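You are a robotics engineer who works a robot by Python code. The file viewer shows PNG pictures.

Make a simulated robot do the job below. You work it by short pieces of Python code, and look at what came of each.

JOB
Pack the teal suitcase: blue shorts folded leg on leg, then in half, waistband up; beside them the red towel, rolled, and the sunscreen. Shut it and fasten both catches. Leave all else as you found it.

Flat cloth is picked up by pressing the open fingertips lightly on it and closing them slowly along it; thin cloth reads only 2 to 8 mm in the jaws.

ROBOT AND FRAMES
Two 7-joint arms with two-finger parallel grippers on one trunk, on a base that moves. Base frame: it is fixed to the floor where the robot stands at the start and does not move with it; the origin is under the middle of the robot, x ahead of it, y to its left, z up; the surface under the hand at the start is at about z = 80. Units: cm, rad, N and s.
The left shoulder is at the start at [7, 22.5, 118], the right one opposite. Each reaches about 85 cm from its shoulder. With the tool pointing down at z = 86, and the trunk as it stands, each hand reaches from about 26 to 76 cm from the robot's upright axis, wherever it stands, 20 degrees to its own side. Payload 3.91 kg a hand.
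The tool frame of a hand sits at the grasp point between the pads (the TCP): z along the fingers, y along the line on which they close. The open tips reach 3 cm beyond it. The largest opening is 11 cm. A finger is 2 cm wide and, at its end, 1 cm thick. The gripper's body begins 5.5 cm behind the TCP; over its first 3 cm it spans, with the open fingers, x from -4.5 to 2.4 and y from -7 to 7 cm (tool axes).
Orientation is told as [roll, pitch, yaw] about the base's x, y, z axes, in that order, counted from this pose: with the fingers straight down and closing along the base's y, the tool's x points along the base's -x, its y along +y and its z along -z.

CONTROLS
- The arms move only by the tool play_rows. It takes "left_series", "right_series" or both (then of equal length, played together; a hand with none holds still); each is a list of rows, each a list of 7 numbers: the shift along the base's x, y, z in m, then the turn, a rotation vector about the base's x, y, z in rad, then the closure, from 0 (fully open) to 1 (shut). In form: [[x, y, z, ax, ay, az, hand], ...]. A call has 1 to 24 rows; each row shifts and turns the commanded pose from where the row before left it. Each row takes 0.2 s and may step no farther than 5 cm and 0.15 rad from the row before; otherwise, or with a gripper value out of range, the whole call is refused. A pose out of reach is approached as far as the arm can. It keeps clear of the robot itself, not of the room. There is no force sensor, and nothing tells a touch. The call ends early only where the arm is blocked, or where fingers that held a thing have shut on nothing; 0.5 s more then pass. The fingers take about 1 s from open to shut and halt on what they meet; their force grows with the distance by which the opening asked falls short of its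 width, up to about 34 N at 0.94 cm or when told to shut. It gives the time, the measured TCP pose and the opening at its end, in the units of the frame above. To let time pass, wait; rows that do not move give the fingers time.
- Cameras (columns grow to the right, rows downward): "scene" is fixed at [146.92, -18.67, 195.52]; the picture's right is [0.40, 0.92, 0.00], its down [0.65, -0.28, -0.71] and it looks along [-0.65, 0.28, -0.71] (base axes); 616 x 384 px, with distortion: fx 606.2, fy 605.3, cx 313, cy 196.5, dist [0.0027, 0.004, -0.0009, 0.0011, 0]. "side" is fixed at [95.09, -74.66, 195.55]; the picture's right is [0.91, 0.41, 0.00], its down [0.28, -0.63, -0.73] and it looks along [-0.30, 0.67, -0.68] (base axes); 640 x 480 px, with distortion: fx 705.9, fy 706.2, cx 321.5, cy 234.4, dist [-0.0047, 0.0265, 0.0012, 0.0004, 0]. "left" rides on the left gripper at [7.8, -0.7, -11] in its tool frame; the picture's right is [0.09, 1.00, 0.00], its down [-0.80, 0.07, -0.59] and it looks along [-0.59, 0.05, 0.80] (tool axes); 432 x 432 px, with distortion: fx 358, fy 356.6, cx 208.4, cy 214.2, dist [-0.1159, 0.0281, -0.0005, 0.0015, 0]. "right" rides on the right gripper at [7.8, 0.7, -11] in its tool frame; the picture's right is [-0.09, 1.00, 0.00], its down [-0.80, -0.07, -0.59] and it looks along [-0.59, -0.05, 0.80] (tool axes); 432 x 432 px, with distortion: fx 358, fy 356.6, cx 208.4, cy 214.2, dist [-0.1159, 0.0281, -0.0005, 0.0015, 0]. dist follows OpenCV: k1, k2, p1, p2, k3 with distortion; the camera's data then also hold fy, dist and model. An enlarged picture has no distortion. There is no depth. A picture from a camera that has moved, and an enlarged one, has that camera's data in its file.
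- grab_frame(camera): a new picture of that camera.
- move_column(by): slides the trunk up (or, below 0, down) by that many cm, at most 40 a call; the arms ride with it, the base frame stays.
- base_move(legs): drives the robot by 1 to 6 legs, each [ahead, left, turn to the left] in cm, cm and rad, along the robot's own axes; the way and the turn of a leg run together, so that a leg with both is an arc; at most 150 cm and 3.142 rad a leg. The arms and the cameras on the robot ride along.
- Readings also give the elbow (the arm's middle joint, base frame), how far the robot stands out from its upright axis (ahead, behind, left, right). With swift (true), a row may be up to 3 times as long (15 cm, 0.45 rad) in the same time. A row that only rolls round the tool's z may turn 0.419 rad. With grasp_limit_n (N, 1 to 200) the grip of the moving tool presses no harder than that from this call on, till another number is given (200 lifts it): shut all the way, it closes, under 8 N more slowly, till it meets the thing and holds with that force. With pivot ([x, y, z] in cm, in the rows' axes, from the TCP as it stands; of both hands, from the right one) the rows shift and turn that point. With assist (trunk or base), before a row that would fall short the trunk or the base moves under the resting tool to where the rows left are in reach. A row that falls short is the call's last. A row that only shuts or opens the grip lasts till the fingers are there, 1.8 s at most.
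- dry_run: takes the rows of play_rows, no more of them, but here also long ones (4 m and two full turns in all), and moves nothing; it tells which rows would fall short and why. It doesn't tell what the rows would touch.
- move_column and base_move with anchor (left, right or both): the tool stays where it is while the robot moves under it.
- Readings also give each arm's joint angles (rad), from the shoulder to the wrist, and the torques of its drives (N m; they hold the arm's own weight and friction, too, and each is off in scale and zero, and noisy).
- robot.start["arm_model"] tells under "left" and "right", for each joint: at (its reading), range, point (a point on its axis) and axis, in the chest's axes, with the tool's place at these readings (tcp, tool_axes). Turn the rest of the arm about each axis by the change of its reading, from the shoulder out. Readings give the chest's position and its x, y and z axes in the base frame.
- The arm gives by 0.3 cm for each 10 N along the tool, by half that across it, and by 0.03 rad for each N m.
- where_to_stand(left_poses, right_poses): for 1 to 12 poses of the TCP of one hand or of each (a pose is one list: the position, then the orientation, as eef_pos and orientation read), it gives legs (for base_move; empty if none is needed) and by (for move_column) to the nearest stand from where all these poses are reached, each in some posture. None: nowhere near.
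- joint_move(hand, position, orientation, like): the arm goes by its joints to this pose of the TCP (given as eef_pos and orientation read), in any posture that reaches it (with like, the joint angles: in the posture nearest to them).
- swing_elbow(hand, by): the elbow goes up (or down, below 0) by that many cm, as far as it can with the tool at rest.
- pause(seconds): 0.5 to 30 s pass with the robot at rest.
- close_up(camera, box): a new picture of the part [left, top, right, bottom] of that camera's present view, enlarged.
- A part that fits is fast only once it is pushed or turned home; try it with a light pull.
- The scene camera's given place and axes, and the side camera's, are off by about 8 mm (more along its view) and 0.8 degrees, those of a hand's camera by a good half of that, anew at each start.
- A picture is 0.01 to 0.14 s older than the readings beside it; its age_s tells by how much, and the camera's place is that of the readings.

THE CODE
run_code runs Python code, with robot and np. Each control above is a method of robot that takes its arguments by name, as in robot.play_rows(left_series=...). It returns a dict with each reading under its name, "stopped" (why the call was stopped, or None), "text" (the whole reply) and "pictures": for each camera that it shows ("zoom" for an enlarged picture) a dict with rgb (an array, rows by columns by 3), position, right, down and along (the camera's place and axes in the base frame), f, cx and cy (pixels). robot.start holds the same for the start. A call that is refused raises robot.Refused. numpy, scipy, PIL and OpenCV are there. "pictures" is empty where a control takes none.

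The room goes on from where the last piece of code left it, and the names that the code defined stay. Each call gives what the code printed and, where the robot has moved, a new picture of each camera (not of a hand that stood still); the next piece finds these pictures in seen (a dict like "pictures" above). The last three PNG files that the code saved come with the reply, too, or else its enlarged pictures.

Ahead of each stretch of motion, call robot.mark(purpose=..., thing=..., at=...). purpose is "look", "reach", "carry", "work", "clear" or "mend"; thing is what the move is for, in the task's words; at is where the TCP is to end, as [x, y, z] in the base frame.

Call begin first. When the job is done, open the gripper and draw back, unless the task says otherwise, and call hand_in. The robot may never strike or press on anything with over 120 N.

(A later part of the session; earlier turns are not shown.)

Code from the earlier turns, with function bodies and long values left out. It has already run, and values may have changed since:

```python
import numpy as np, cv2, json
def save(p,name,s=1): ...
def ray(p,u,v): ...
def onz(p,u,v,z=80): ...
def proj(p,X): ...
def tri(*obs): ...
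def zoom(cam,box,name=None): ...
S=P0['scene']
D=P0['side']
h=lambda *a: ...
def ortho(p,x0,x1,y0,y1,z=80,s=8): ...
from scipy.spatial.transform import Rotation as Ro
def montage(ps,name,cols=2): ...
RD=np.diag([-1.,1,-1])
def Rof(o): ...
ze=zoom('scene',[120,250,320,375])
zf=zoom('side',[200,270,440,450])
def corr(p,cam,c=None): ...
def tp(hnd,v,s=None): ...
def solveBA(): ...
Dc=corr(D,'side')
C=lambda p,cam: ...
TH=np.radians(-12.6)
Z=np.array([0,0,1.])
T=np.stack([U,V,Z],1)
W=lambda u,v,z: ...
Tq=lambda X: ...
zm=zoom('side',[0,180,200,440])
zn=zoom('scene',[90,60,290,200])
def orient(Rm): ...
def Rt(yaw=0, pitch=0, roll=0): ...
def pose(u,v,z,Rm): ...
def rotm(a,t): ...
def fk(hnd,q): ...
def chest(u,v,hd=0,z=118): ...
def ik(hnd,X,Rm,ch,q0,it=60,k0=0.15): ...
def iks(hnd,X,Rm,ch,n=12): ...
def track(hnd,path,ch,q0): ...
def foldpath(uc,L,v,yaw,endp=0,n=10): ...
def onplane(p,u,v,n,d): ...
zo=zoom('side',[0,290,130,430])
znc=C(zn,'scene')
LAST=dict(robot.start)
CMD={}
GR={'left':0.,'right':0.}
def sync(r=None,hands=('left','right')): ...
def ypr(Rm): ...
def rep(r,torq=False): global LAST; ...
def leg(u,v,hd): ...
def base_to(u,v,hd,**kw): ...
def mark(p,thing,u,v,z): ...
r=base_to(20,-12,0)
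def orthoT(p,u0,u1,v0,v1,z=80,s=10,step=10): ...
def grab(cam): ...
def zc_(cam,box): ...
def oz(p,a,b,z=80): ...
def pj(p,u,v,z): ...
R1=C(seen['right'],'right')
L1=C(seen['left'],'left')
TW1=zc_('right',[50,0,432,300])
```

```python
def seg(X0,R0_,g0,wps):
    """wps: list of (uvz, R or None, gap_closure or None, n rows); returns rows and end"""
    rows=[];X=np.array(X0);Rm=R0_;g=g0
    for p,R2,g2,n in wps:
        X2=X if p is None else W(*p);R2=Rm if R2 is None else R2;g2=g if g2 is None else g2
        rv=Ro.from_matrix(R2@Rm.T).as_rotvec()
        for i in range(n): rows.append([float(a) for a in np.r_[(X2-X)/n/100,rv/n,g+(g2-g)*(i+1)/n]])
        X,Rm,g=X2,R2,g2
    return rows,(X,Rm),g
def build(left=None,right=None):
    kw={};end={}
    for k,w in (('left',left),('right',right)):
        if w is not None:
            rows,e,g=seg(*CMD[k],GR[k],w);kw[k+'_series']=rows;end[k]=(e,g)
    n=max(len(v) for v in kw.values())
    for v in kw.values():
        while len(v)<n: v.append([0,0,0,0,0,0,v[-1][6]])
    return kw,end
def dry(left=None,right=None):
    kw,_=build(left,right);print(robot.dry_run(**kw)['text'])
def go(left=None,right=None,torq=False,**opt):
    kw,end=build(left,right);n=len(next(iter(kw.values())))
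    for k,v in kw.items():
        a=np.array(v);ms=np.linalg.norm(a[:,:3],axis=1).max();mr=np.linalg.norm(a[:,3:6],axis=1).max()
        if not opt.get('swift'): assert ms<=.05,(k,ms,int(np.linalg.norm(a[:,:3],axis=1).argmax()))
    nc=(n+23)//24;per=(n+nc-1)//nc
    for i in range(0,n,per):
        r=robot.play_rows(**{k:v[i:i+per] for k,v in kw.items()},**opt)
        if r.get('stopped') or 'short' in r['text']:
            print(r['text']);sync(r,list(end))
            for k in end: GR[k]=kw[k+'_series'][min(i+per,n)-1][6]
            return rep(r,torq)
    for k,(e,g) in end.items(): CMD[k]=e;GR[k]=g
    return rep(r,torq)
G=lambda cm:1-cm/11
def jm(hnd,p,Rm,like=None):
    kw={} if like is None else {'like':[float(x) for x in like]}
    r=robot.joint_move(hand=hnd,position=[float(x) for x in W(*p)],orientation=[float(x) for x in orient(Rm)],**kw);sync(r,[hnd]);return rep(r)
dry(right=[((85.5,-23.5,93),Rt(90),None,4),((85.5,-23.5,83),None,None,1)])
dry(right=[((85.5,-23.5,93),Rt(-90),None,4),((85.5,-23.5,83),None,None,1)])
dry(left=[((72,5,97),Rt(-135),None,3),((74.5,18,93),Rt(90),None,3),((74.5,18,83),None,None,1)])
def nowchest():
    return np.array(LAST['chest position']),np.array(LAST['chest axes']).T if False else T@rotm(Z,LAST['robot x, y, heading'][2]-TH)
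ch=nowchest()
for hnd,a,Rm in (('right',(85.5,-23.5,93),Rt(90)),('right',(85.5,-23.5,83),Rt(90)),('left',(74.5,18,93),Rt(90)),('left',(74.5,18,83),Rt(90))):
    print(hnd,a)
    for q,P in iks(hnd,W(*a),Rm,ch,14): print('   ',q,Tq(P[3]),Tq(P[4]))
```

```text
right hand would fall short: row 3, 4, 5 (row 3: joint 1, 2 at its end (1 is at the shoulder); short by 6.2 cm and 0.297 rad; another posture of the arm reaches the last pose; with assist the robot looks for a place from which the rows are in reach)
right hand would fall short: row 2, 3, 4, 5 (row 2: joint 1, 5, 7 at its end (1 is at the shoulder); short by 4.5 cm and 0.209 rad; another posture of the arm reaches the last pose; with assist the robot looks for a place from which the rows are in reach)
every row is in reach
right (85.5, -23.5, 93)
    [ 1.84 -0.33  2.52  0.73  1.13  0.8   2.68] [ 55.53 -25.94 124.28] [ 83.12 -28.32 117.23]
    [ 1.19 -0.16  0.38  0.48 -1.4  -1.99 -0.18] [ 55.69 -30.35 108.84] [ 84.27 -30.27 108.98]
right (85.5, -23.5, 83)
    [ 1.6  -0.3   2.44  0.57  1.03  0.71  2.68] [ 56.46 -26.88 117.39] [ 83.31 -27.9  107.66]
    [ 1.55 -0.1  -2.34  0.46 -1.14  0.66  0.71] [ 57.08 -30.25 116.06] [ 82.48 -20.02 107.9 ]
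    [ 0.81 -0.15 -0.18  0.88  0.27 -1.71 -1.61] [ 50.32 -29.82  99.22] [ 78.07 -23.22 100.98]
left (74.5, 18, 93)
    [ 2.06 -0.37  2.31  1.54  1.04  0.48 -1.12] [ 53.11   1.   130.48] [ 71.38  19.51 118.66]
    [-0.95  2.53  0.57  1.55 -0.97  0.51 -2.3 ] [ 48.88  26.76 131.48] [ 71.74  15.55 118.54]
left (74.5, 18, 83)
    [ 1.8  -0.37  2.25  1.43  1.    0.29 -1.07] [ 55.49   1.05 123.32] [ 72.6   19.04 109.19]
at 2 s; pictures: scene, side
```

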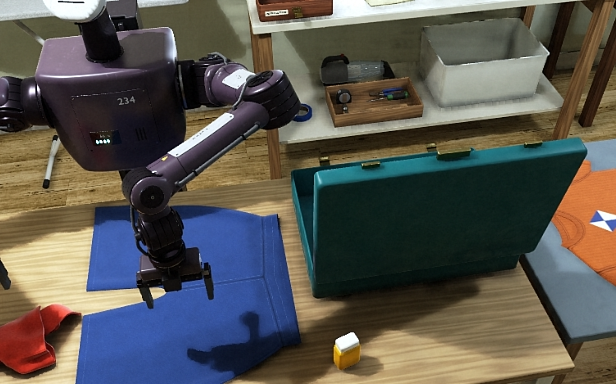

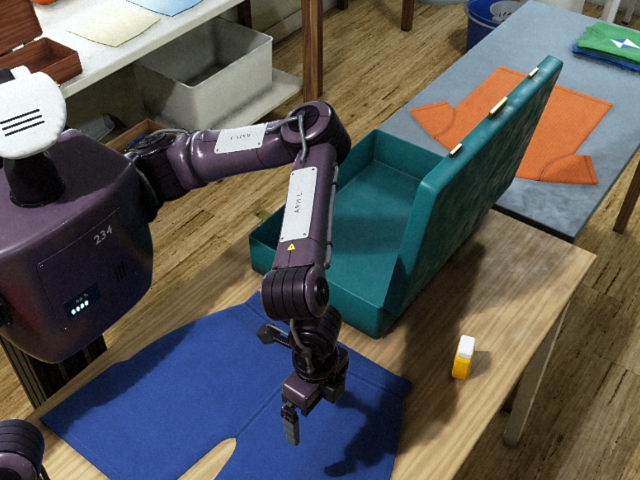

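```python
for a in ((81,-24,96),(83,-23.5,93),(85.5,-23.5,88)):
    q,e,an,P=ik('right',W(*a),Rt(90),ch,[1.7,0,-2.3,.6,-1.1,.7,.7],it=80);print(a,q,e,an,Tq(P[3]))
qR,e,an,P=ik('right',W(81,-24,96),Rt(90),ch,[1.7,0,-2.3,.6,-1.1,.7,.7],it=80)
q0=np.array(LAST['right_joint angles'])
for t in np.linspace(0,1,9):
    p,R_,P,A=fk('right',q0+(qR-q0)*t);print(Tq(ch[1]@p+ch[0]),Tq(ch[1]@R_[:,2]),Tq(ch[1]@P[3]+ch[0]))
qL,e,an,P=ik('left',W(74.5,17.5,92),Rt(90),ch,[1.8,.5,-2,1.4,-1.2,.2,-2.3],it=80);print(qL,e,an,Tq(P[3]),Tq(P[4]))
q,e,an,P=ik('left',W(74.5,18,83),Rt(90),ch,qL,it=80);print(q,e,an,Tq(P[3]),Tq(P[4]))
```

```text
(81, -24, 96) [ 1.92  0.18 -2.15  1.07 -1.29  0.54  0.86] 1.1419916149041448e-13 1.6192021847303604e-15 [ 55.75 -38.34 127.25]
(83, -23.5, 93) [ 1.81  0.1  -2.14  0.87 -1.3   0.53  0.77] 2.935023183045314e-14 6.499013213867647e-16 [ 56.79 -35.93 124.15]
(85.5, -23.5, 88) [ 1.65 -0.05 -2.26  0.54 -1.24  0.63  0.67] 8.26531030222941e-14 9.788260302810085e-16 [ 57.26 -31.38 119.27]
[ 60.49 -43.38  99.02] [ 0.01  0.   -1.  ] [ 36.44 -57.21 135.57]
[ 61.41 -50.34  98.98] [ 0.1   0.19 -0.98] [ 30.54 -61.73 130.41]
[ 61.88 -52.07  95.23] [ 0.17  0.4  -0.9 ] [ 28.37 -64.15 122.92]
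[ 63.8  -47.99  90.4 ] [ 0.16  0.59 -0.79] [ 30.58 -64.28 115.51]
[ 66.65 -39.8   87.1 ] [ 0.06  0.71 -0.7 ] [ 36.4  -62.16 110.53]
[ 69.09 -30.76  86.03] [-0.1   0.73 -0.68] [ 43.97 -58.06 109.51]
[ 71.25 -24.24  86.53] [-0.22  0.6  -0.77] [ 50.95 -52.38 112.75]
[ 74.88 -22.14  88.95] [-0.2   0.34 -0.92] [ 55.28 -45.64 119.27]
[ 81. -24.  96.] [-0.  0. -1.] [ 55.75 -38.34 127.25]
[ 1.94  0.76 -2.15  1.48 -1.28  0.3  -2.45] 1.6280579355608324e-14 9.016125082160601e-16 [ 49.28  29.84 125.35] [ 73.11  15.82 118.18]
[ 1.68  0.76 -2.05  1.38 -1.19  0.15 -2.51] 1.0658141036401503e-14 1.7095018557386186e-16 [ 50.4   29.86 119.63] [ 73.82  17.09 109.42]
at 2 s; pictures: none, as the robot has not moved
```

```python
mark('reach','blue shorts',81,-24,96)
r=jm('right',(81,-24,96),Rt(90),qR)
mark('reach','blue shorts',74.5,17,93)
r=jm('left',(74.5,17,93),Rt(90),qL)
```

```text
L uvz [70.55 -1.88 97.67] ypr [-0.   0.2  0.2] gap 11.0 err [ 0.02  0.12 -0.01] q [ 2.02  0.42 -1.97  1.65 -1.33  0.39  2.77] elb [ 53.  21. 130.]
R uvz [ 81.05 -23.96  95.94] ypr [90.1  0.1 -0. ] gap 11.0 err [0. 0. 0.] q [ 1.91  0.21 -2.09  1.09 -1.33  0.5   0.85] elb [ 56. -39. 127.]
t 8.2 base [ 20.42 -11.92] -0.1 chest z 117.97
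L uvz [74.52 16.99 93.02] ypr [90.   0.2 -0. ] gap 11.0 err [0. 0. 0.] q [ 1.95  0.76 -2.11  1.5  -1.32  0.29 -2.44] elb [ 49.  30. 126.]
R uvz [ 81.   -23.92  95.99] ypr [90.1  0.1 -0. ] gap 11.0 err [-0.05  0.04  0.05] q [ 1.91  0.22 -2.09  1.09 -1.32  0.49  0.85] elb [ 56. -39. 127.]
t 15.2 base [ 20.42 -11.92] -0.1 chest z 118.08
at 15 s; pictures: scene, right, left, side
```

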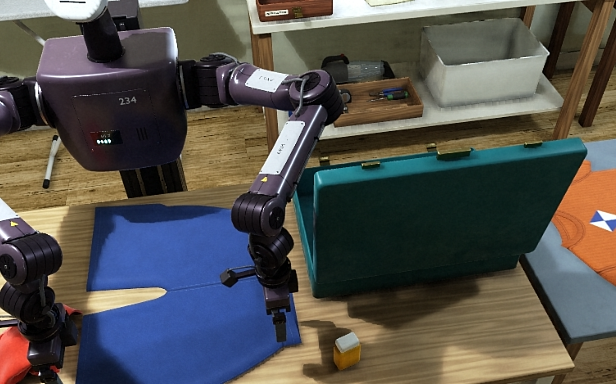

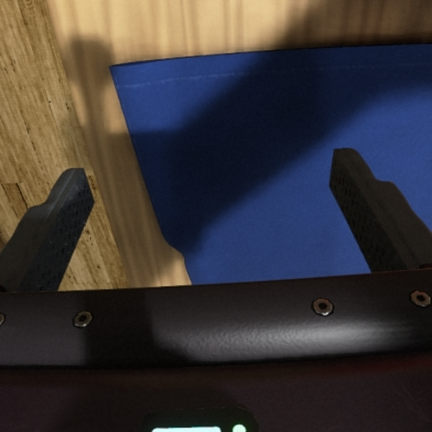

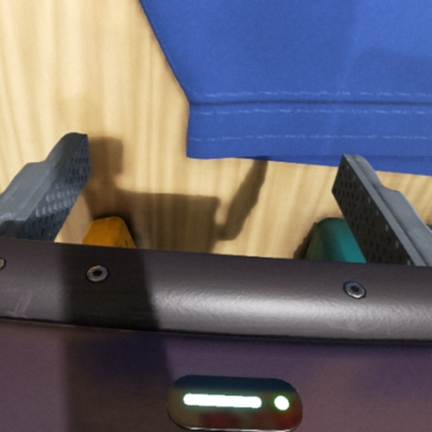

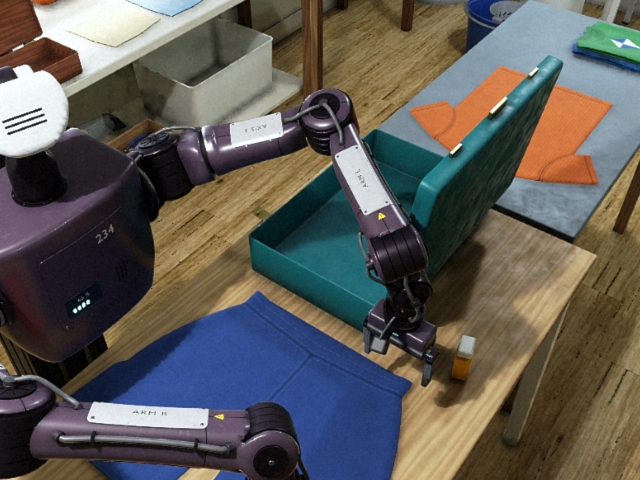

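```python
R2=C(seen['right'],'right');L2=C(seen['left'],'left')
print('hem far out',oz(R2,109,66,80.5),oz(R2,109,66,81),'edge',oz(R2,168,243,80.5),'table edge',oz(R2,46,0),oz(R2,125,285))
print('waist',oz(L2,187,156,81),oz(L2,189,103,81))
print(Tq(tri((L2,187,156),(C(ze,'scene'),557,286),(C(zf,'side'),566,304))[0]))
print(Tq(tri((L2,189,103),(C(ze,'scene'),503,297),(C(zf,'side'),539,341))[0]))
save(orthoT(R2,65,95,-35,-5,s=16,z=80.5),'o1.png');save(orthoT(L2,60,90,5,35,s=16,z=80.8),'o2.png')
```

```text
hem far out [ 87.82 -26.22  80.5 ] [ 87.68 -26.33  81.  ] edge [86.07 -9.2  80.5 ] table edge [ 91.29 -30.98  80.  ] [91.92 -3.   80.  ]
waist [76.02 21.32 81.  ] [76.09 17.43 81.  ]
[76.09 21.55 80.46]
[76.18 17.66 80.38]
at 15 s; pictures: o1.png, o2.png
```

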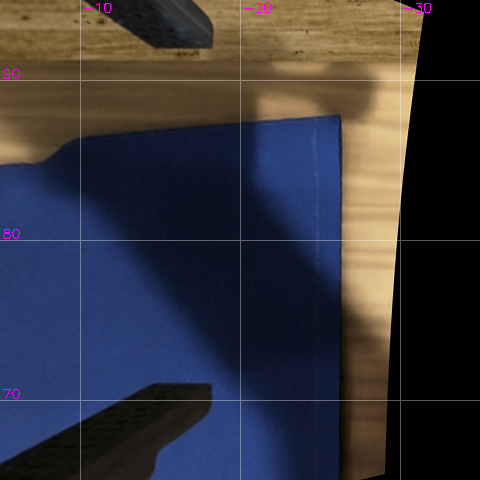

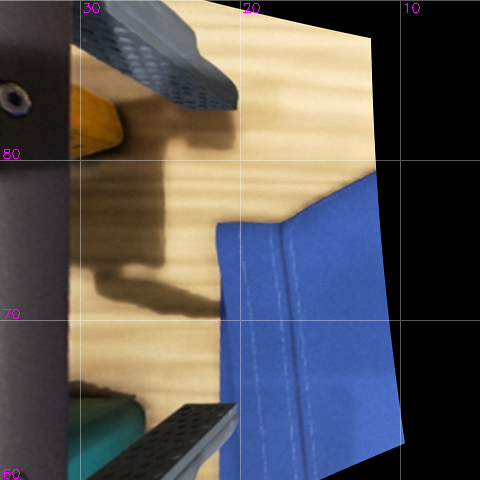

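```python
mark('reach','blue shorts',74.3,19,82.9)
r=go(left=[((74.3,19,87),Rt(90),G(5.5),5),((74.3,19,83.8),None,None,3),((74.3,19,82.9),None,None,2)],
     right=[((85.6,-23.8,87),Rt(90),G(5.5),5),((85.6,-23.8,83.8),None,None,3),((85.6,-23.8,82.9),None,None,2)],torq=True)
```

```text
L uvz [74.32 19.   83.27] ypr [90.  -0.2  0.1] gap 5.52 err [ 0.02 -0.    0.37] q [ 1.75  0.77 -2.15  1.43 -1.13  0.19 -2.48] elb [ 50.  30. 121.]
   tq [12.79, -2.32, 7.11, -1.8, 0.18, 0.09, -0.06]
R uvz [ 85.67 -23.73  83.25] ypr [89.7 -0.1 -0. ] gap 5.52 err [0.07 0.07 0.35] q [ 1.57 -0.05 -2.29  0.53 -1.15  0.6   0.72] elb [ 57. -31. 117.]
   tq [17.41, -0.29, 1.53, -3.25, -0.18, 0.16, -0.03]
t 17.6 base [ 20.42 -11.92] -0.1 chest z 118.11
at 18 s; pictures: scene, right, left, side
```

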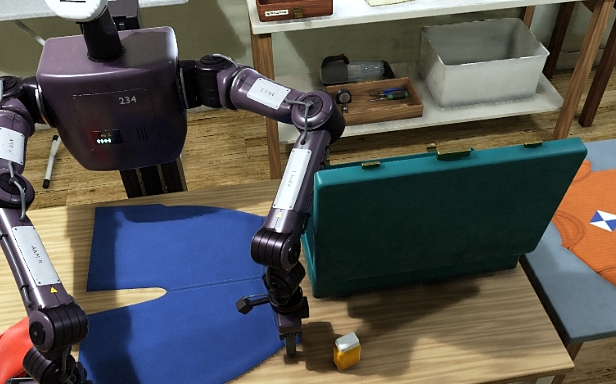

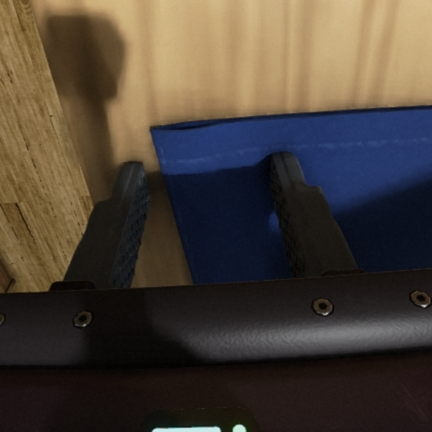

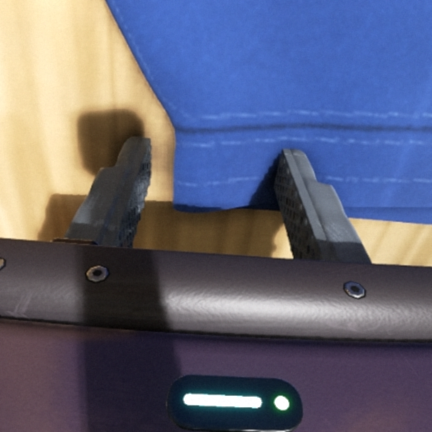

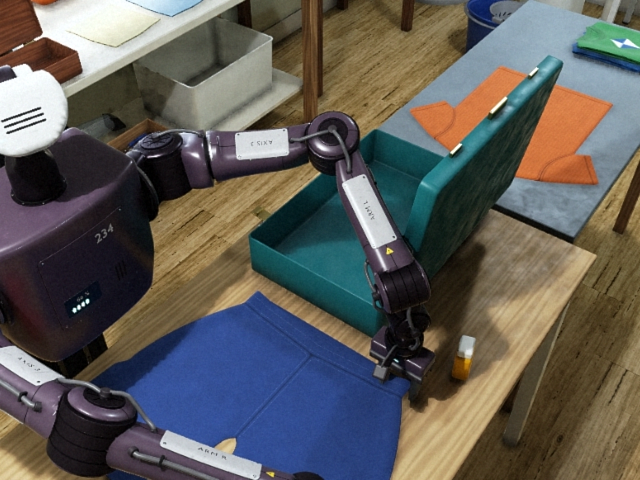

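```python
mark('work','blue shorts',71.9,19,83.0)
r=go(left=[(None,None,G(4.9),1),((72.1,19,83.0),None,G(0.5),7),((71.8,19,83.0),None,1,1),(None,None,1,2)],
     right=[(None,None,G(4.9),1),((83.4,-23.8,83.0),None,G(0.5),7),((83.1,-23.8,83.0),None,1,1),(None,None,1,2)],torq=True)
```

```text
L uvz [71.91 18.9  83.28] ypr [90.  -0.5  0. ] gap 0.68 err [ 0.11 -0.1   0.28] q [ 1.77  0.85 -2.15  1.55 -1.14  0.13 -2.44] elb [ 48.  32. 121.]
   tq [11.95, -0.9, 6.65, -0.91, -0.74, 0.13, -0.05]
R uvz [ 83.18 -23.7   83.39] ypr [89.8 -0.2  0.2] gap 1.05 err [0.08 0.1  0.39] q [ 1.63  0.1  -2.14  0.82 -1.16  0.42  0.79] elb [ 57. -36. 119.]
   tq [15.61, 0.21, 3.57, -1.69, -0.36, 0.22, 0.03]
t 20.3 base [ 20.42 -11.92] -0.1 chest z 118.09
at 20 s; pictures: scene, right, left, side
```

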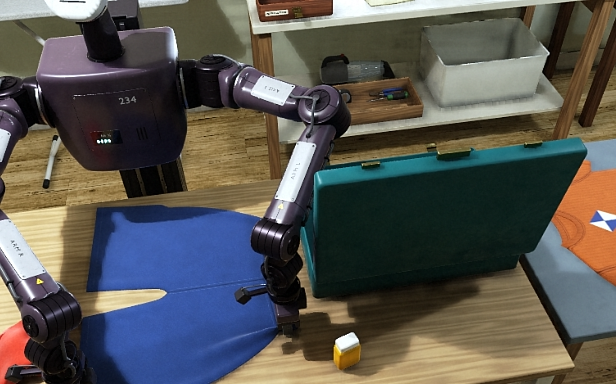

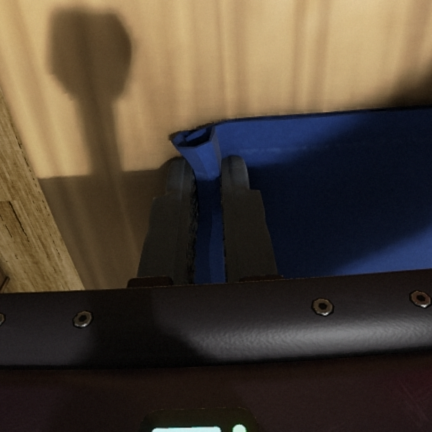

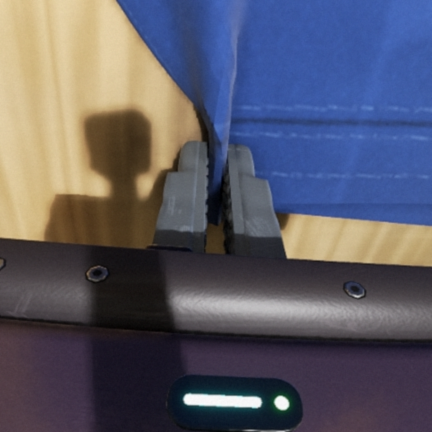

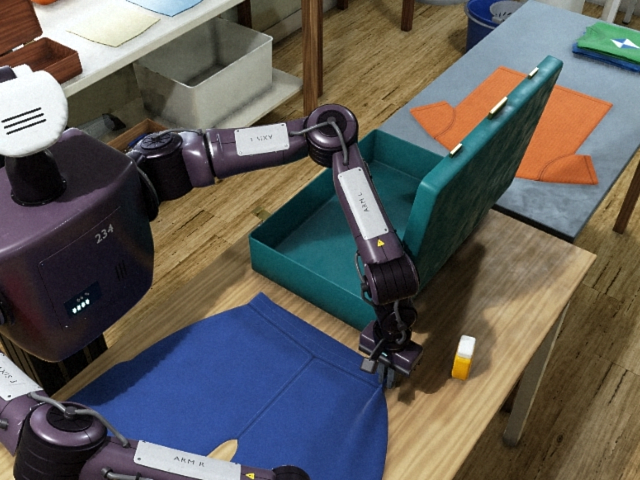

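```python
wl=[((71,19,85.3),None,None,2),((65.4,19,93.6),None,None,9)]
wr=[((82,-23.8,86),None,None,2),((65.4,-23.8,106.3),None,None,9)]
dry(left=wl,right=wr)
# second half as seen from the present stand (base will have gone 18 cm back)
dry(left=wl+[((59.8,19,84.5),None,None,3)],right=wr+[((48.5,-23.8,84.5),None,None,5)])
```

```text
every row is in reach
every row is in reach
at 20 s; pictures: scene, side
```

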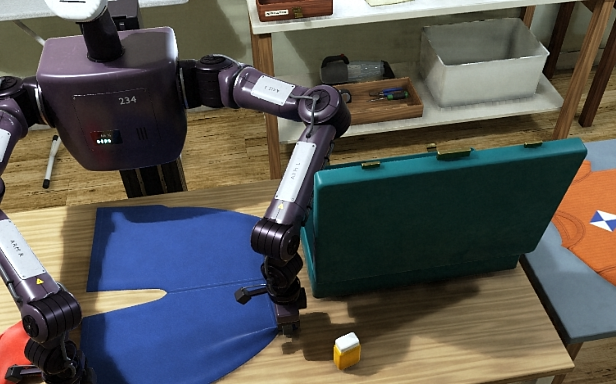

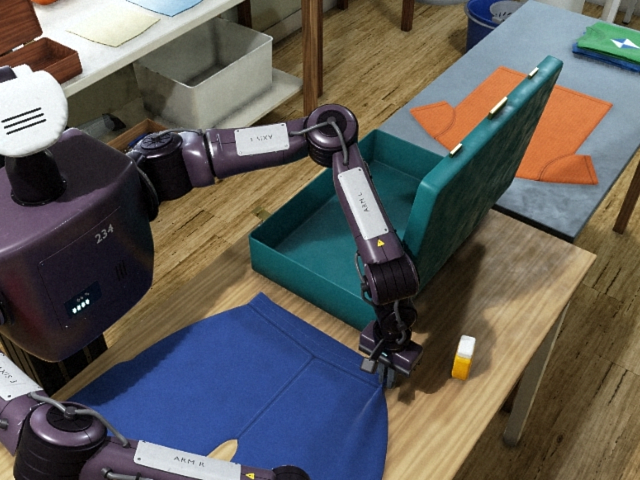

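```python
mark('work','blue shorts',65.4,-23.8,106.3)
r=go(left=wl,right=wr)
```

```text
L uvz [65.33 19.04 93.57] ypr [90.  -0.2 -0.1] gap 0.68 err [-0.07  0.04 -0.03] q [ 2.08  1.06 -2.13  1.9  -1.38  0.18 -2.35] elb [ 42.  36. 125.]
R uvz [ 65.28 -23.86 106.35] ypr [89.9 -0.1 -0. ] gap 0.96 err [-0.12 -0.06  0.05] q [ 2.4   0.49 -2.11  1.89 -1.24  0.64  1.31] elb [ 46. -47. 138.]
t 23.7 base [ 20.42 -11.92] -0.1 chest z 118.0
at 24 s; pictures: scene, right, left, side
```

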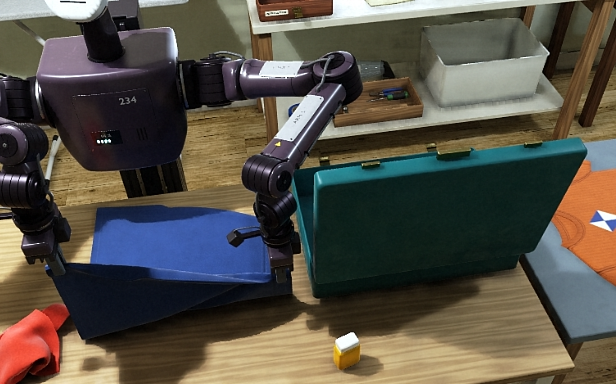

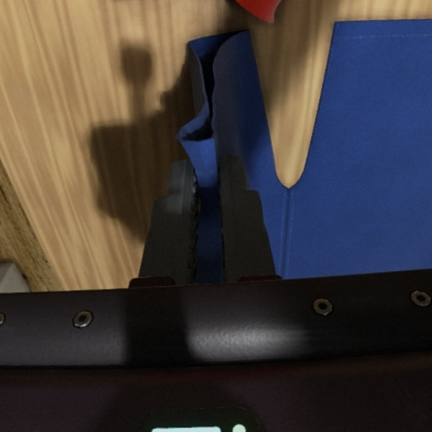

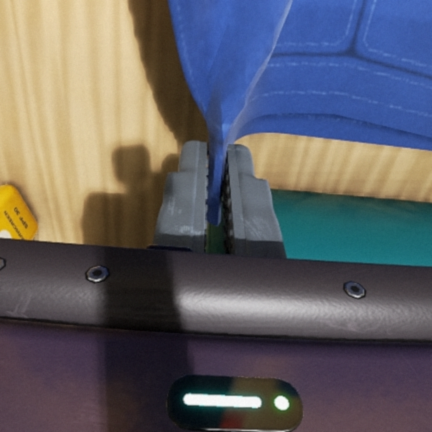

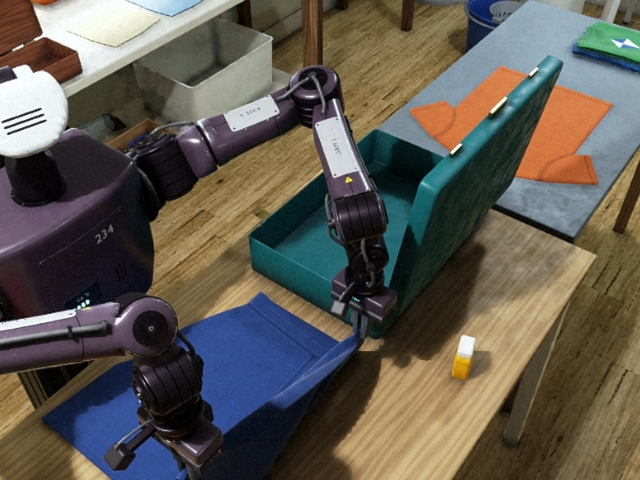

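```python
mark('work','blue shorts',47.4,-23.8,106.3)
r=base_to(2.4,-11.92,-0.1)
```

```text
L uvz [47.78 18.93 93.58] ypr [89.9 -0.2 -0.1] gap 0.68 err [0. 0. 0.] q [ 2.08  1.06 -2.13  1.9  -1.38  0.18 -2.35] elb [ 25.  36. 125.]
R uvz [ 47.64 -24.   106.4 ] ypr [89.7 -0.1 -0. ] gap 0.96 err [0. 0. 0.] q [ 2.4   0.49 -2.11  1.89 -1.25  0.64  1.31] elb [ 29. -47. 138.]
t 26.0 base [  2.97 -12.04] -0.2 chest z 118.0
at 26 s; pictures: scene, right, left, side
```

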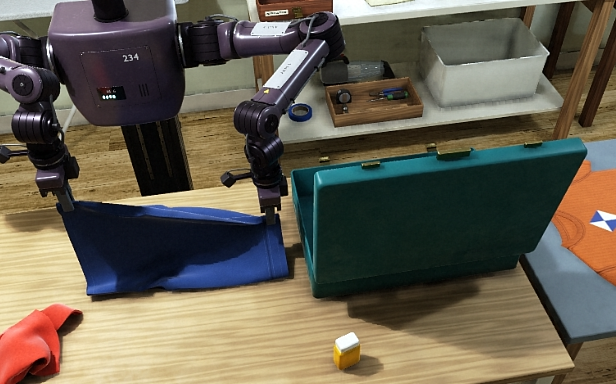

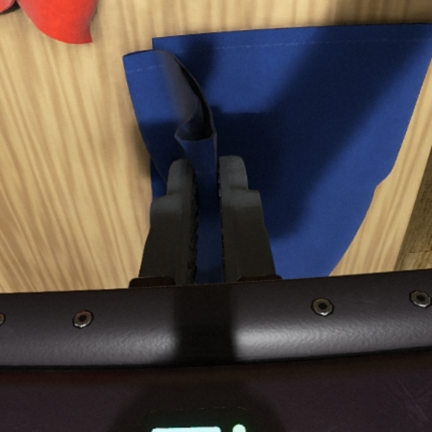

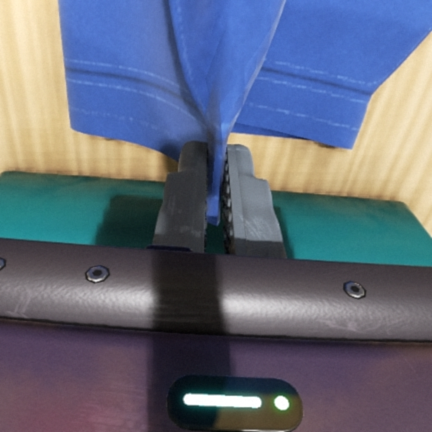

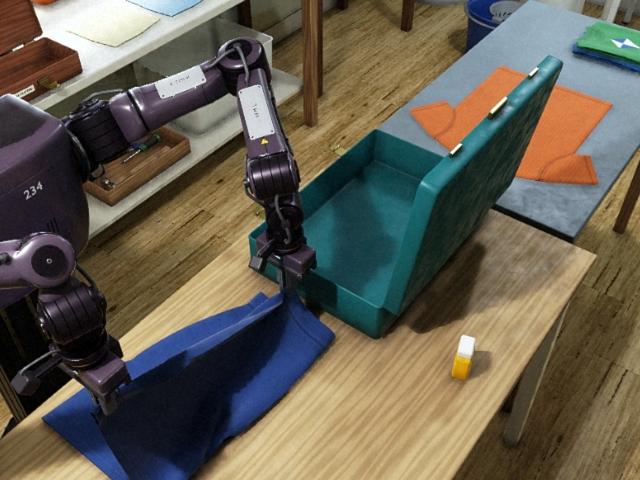

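```python
R3=C(seen['right'],'right');L3=C(seen['left'],'left');D3=C(seen['side'],'side');S3=C(seen['scene'],'scene')
print('near waist',oz(L3,352,149,81),'fold end waist',oz(L3,73,129,81),'near hem in',oz(R3,152,38,80.4),'upper hem in',oz(R3,123,56,81),'near hem out',oz(D3,41,418,80.5),'hem pt',oz(R3,430,23,80.4))
print('fold',oz(S3,289,275,81),oz(S3,160,289,81),oz(S3,90,295,81))
print(pj(D3,24.8,-26.2,80.5),oz(Dc,40,419,80.5))
```

```text
near waist [37.51 21.88 81.  ] fold end waist [57.64 22.01 81.  ] near hem in [ 52.82 -26.23  80.4 ] upper hem in [ 55.81 -25.    81.  ] near hem out [ 24.6  -25.89  80.5 ] hem pt [ 25.94 -25.71  80.4 ]
fold [57.47 21.61 81.  ] [55.98 -8.89 81.  ] [ 54.73 -25.06  81.  ]
[ 40.27 419.75] [ 24.63 -26.13  80.5 ]
at 26 s; pictures: none, as the robot has not moved
```

```python
mark('work','blue shorts',30.1,-23.8,84.4)
wl=[((44.5,19.2,89),Rt(90),None,6),((42.3,19.3,84.4),None,None,5)]
wr=[((37.5,-23.8,95),Rt(90),None,6),((30.1,-23.7,84.4),None,None,5)]
dry(left=wl,right=wr)
r=go(left=wl,right=wr)
```

```text
every row is in reach
L uvz [42.31 19.33 84.44] ypr [89.9 -0.2 -0.1] gap 0.68 err [0.01 0.03 0.04] q [ 1.91  1.18 -2.22  2.04 -1.21 -0.04 -2.33] elb [ 22.  38. 121.]
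R uvz [ 30.22 -23.63  84.36] ypr [90.  -0.  -0.1] gap 0.96 err [ 0.12  0.07 -0.04] q [ 1.88  0.51 -2.19  2.4  -1.06 -0.15  1.77] elb [ 36. -48. 125.]
t 29.5 base [  2.97 -12.04] -0.2 chest z 118.0
at 30 s; pictures: scene, right, left, side
```

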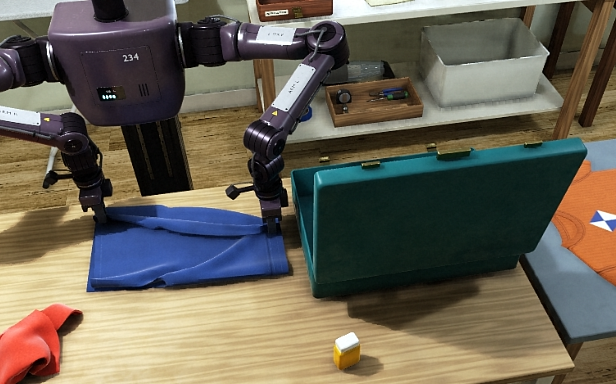

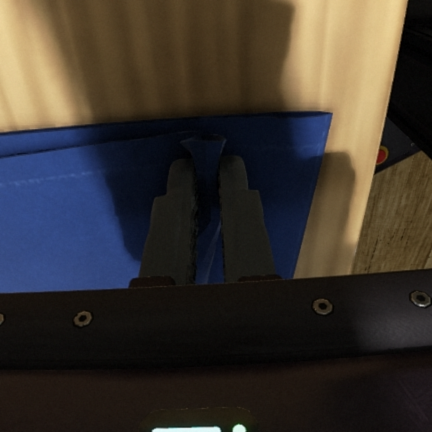

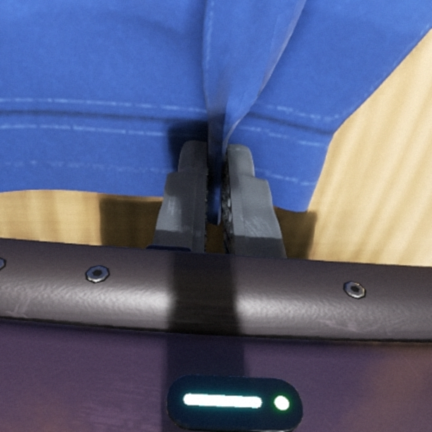

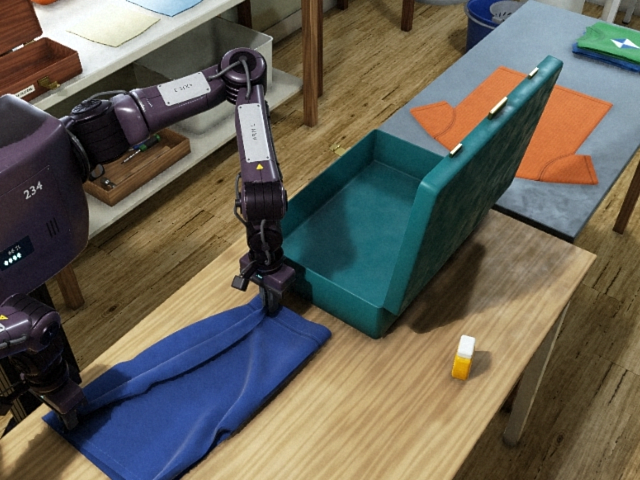

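```python
a=zc_('scene',[70,170,310,320]);b=zc_('side',[30,260,350,480])
save(a,'a.png',2);save(b,'b.png',2)
```

```text
at 30 s; pictures: a.png, b.png
```

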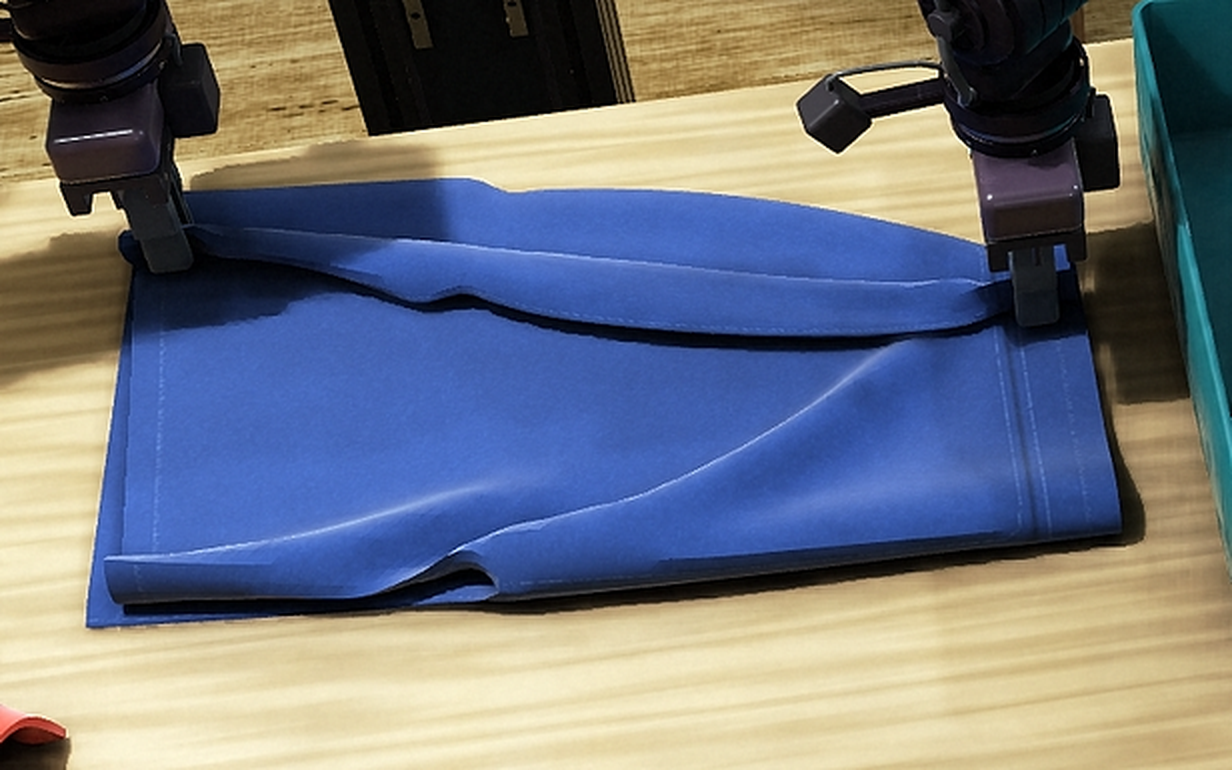

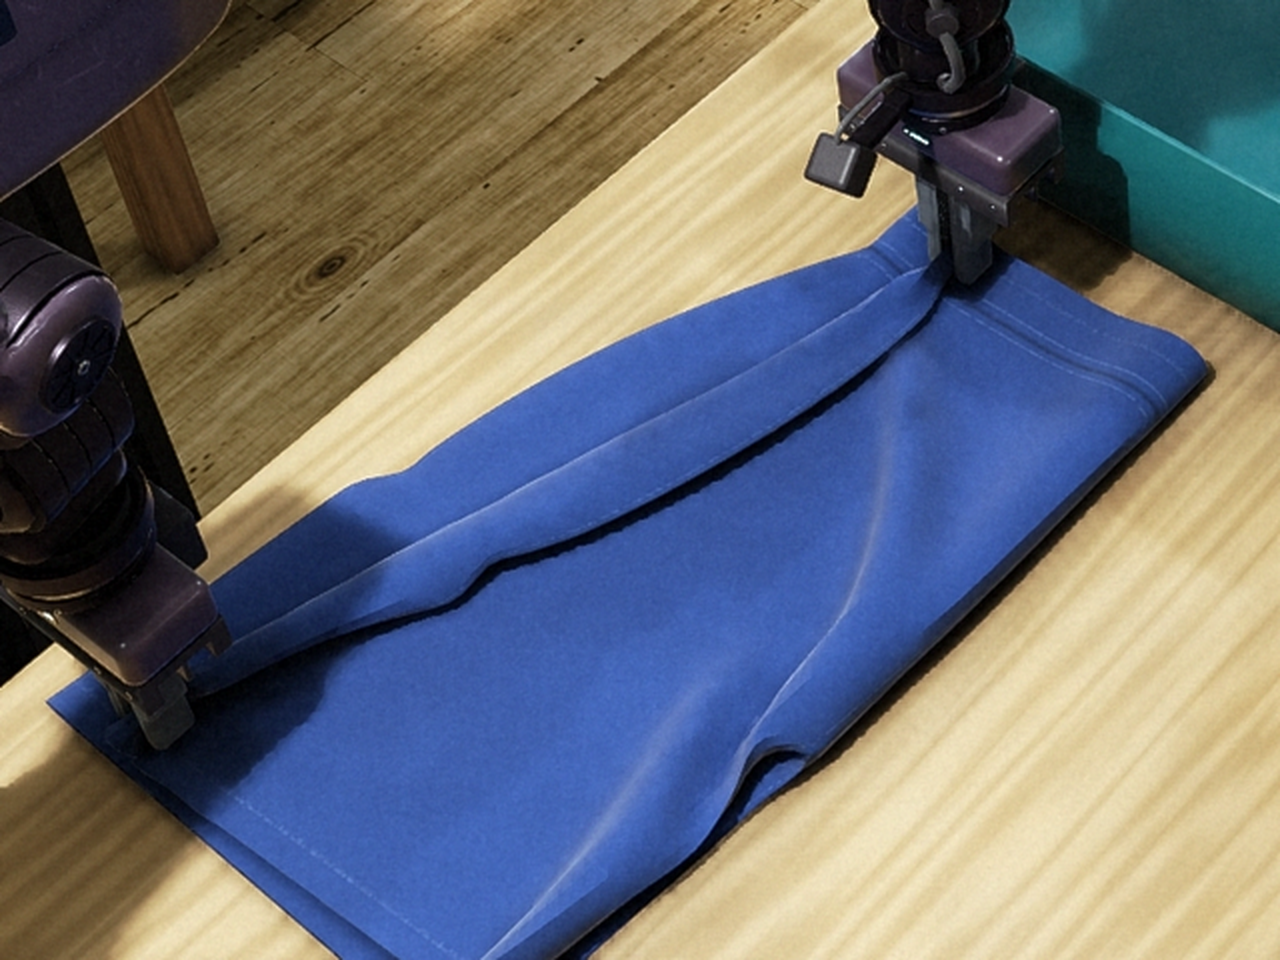

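```python
mark('clear','blue shorts',27.5,-23.7,91)
wl=[(None,None,G(1.5),1),((40.5,19.3,84.5),None,G(5),3),((37,19.3,85.2),None,None,3),((36,18,91),None,None,3)]
wr=[(None,None,G(1.5),1),((28.6,-23.7,84.5),None,G(4),3),((26.8,-23.7,85.2),None,None,3),((27.5,-23.7,91),None,None,3)]
dry(left=wl,right=wr)
```

```text
right hand would fall short: row 9, 10 (row 9: joint 4, 5 at its end (1 is at the shoulder); short by 1.3 cm and 0.0 rad; the last pose is in reach with the trunk moved by 5.0 cm; with assist the robot looks for a place from which the rows are in reach)
at 30 s; pictures: scene, side
```

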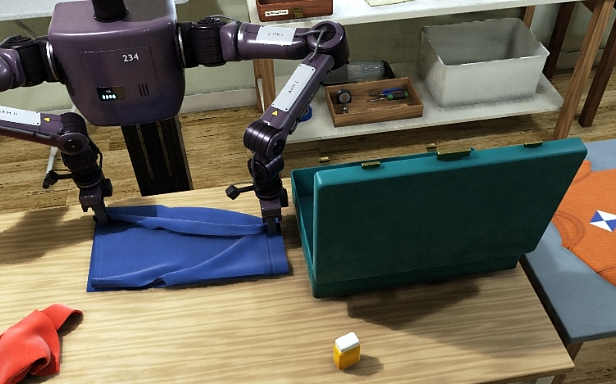

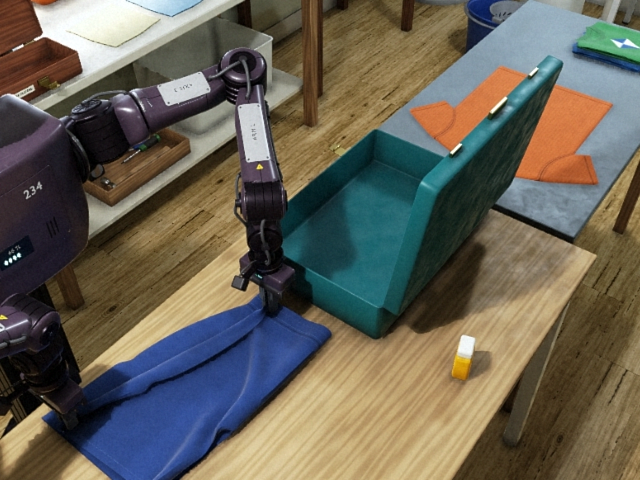

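```python
wr=[(None,None,G(1.5),1),((28.6,-23.7,84.5),None,G(4),3),((26.8,-23.7,85.2),None,None,3),((28,-23.7,88),Rt(90,5),None,1),((31,-23,92),Rt(90,5),None,2)]
dry(left=wl,right=wr)
mark('clear','blue shorts',31,-23,92)
r=go(left=wl,right=wr)
a=zc_('scene',[70,170,310,320]);b=zc_('side',[30,260,350,480])
save(a,'a.png',2);save(b,'b.png',2)
```

```text
every row is in reach
L uvz [36.07 18.   90.97] ypr [89.9 -0.   0.3] gap 5.02 err [ 0.07  0.   -0.03] q [ 2.12  1.35 -2.18  2.33 -1.44  0.02 -2.19] elb [ 17.  39. 121.]
R uvz [ 31.16 -22.96  91.97] ypr [90.1  5.1 -0.2] gap 4.03 err [ 0.16  0.04 -0.03] q [ 2.06  0.58 -2.03  2.42 -1.14  0.23  1.77] elb [ 33. -50. 130.]
t 33.1 base [  2.97 -12.04] -0.2 chest z 118.0
at 33 s; pictures: scene, right, left, side, a.png, b.png
```

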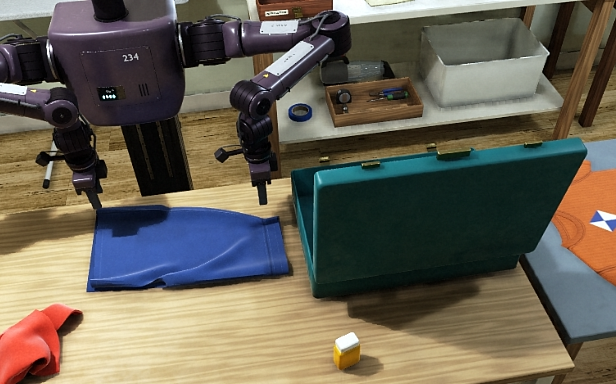

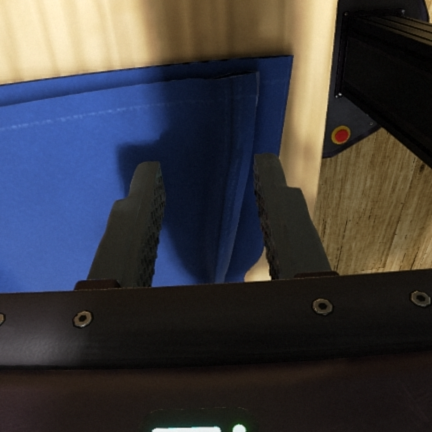

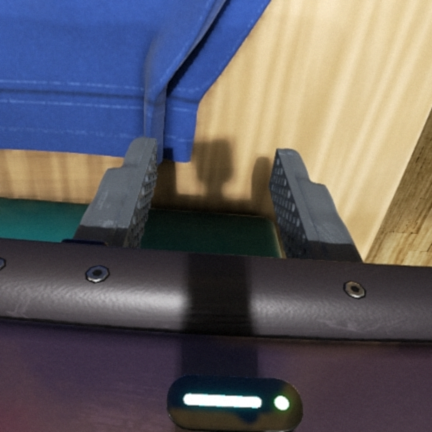

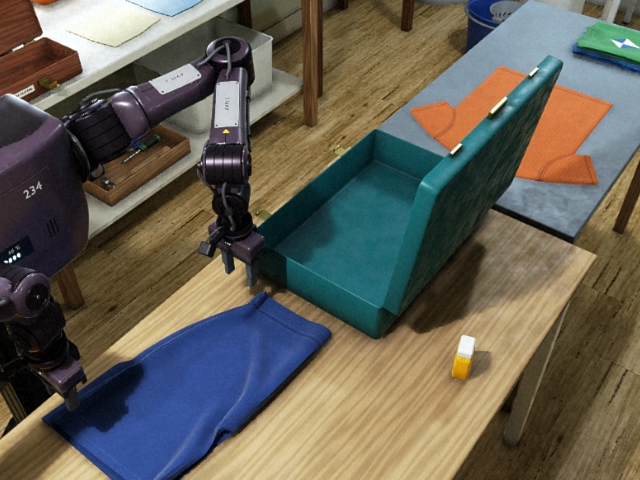

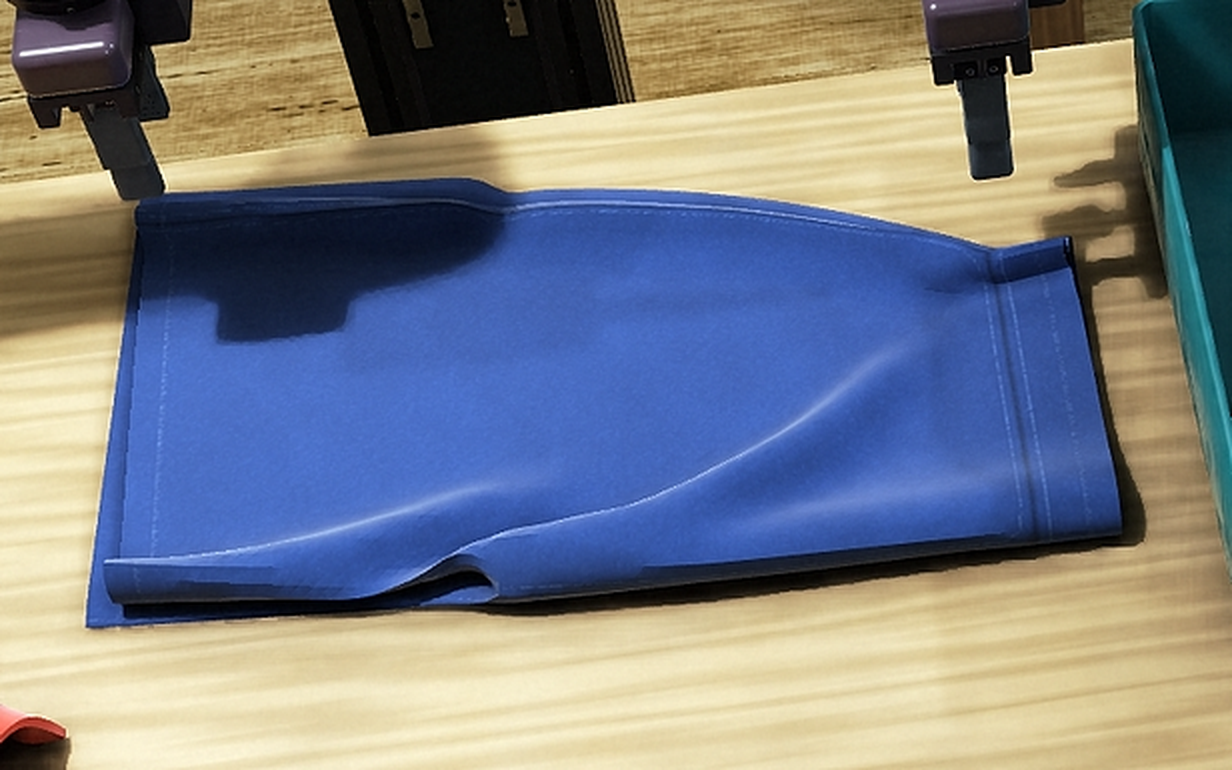

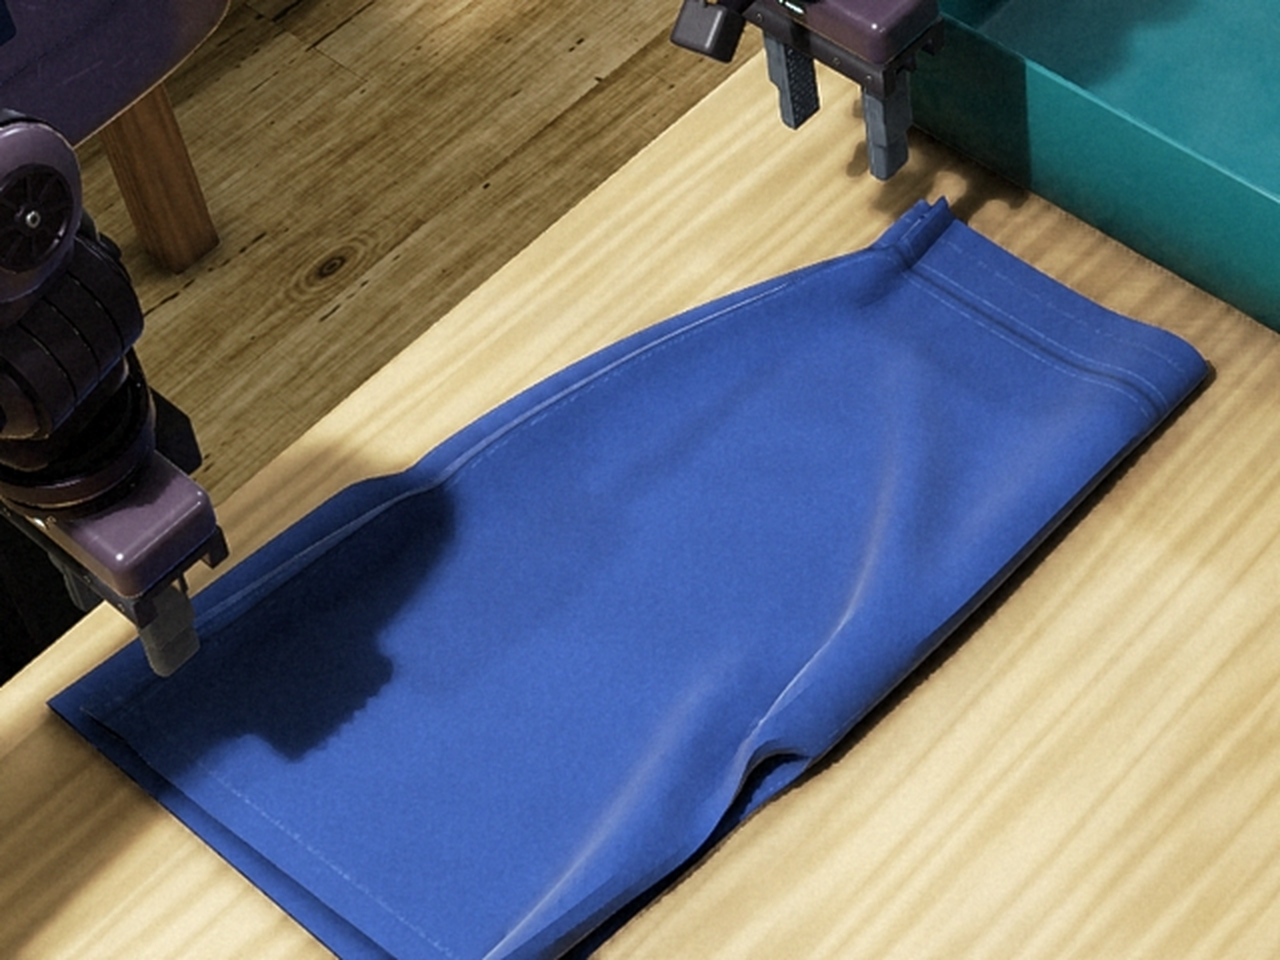

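```python
S4=a;D4=b
save(orthoT(D4,18,65,-32,30,z=80.8,s=16),'o1.png');save(orthoT(S4,18,65,-32,30,z=80.8,s=16),'o2.png')
wl=[((34,2,91),Rt(165),G(8),9),((33.5,-2.2,88),Rt(180),None,3),((33.5,-2.2,84.2),None,None,3),((33.5,-2.2,83.25),None,None,2)]
wr=[((51,-6,91),Rt(165),G(8),9),((52.5,-2.2,88),Rt(180),None,3),((52.5,-2.2,84.2),None,None,3),((52.5,-2.2,83.25),None,None,2)]
dry(left=wl,right=wr)
for k,p in {'shelf leg':(S,272,178),'shelf leg2':(D,310,124),'grey leg':(D,620,231),'far-left leg':(D,511,443)}.items(): print(k,oz(C(p[0],'scene' if p[0] is S else 'side'),p[1],p[2],0))
print(oz(D3,72,306,0), oz(S3,275,178,0))
```

```text
every row is in reach
shelf leg [-65.03  27.78   0.  ]
shelf leg2 [-63.52 171.36   0.  ]
grey leg [ 82.42 185.97   0.  ]
far-left leg [88.56 72.76  0.  ]
[-63.78  28.57   0.  ] [-64.76  29.19   0.  ]
at 33 s; pictures: scene, side, o1.png, o2.png
```

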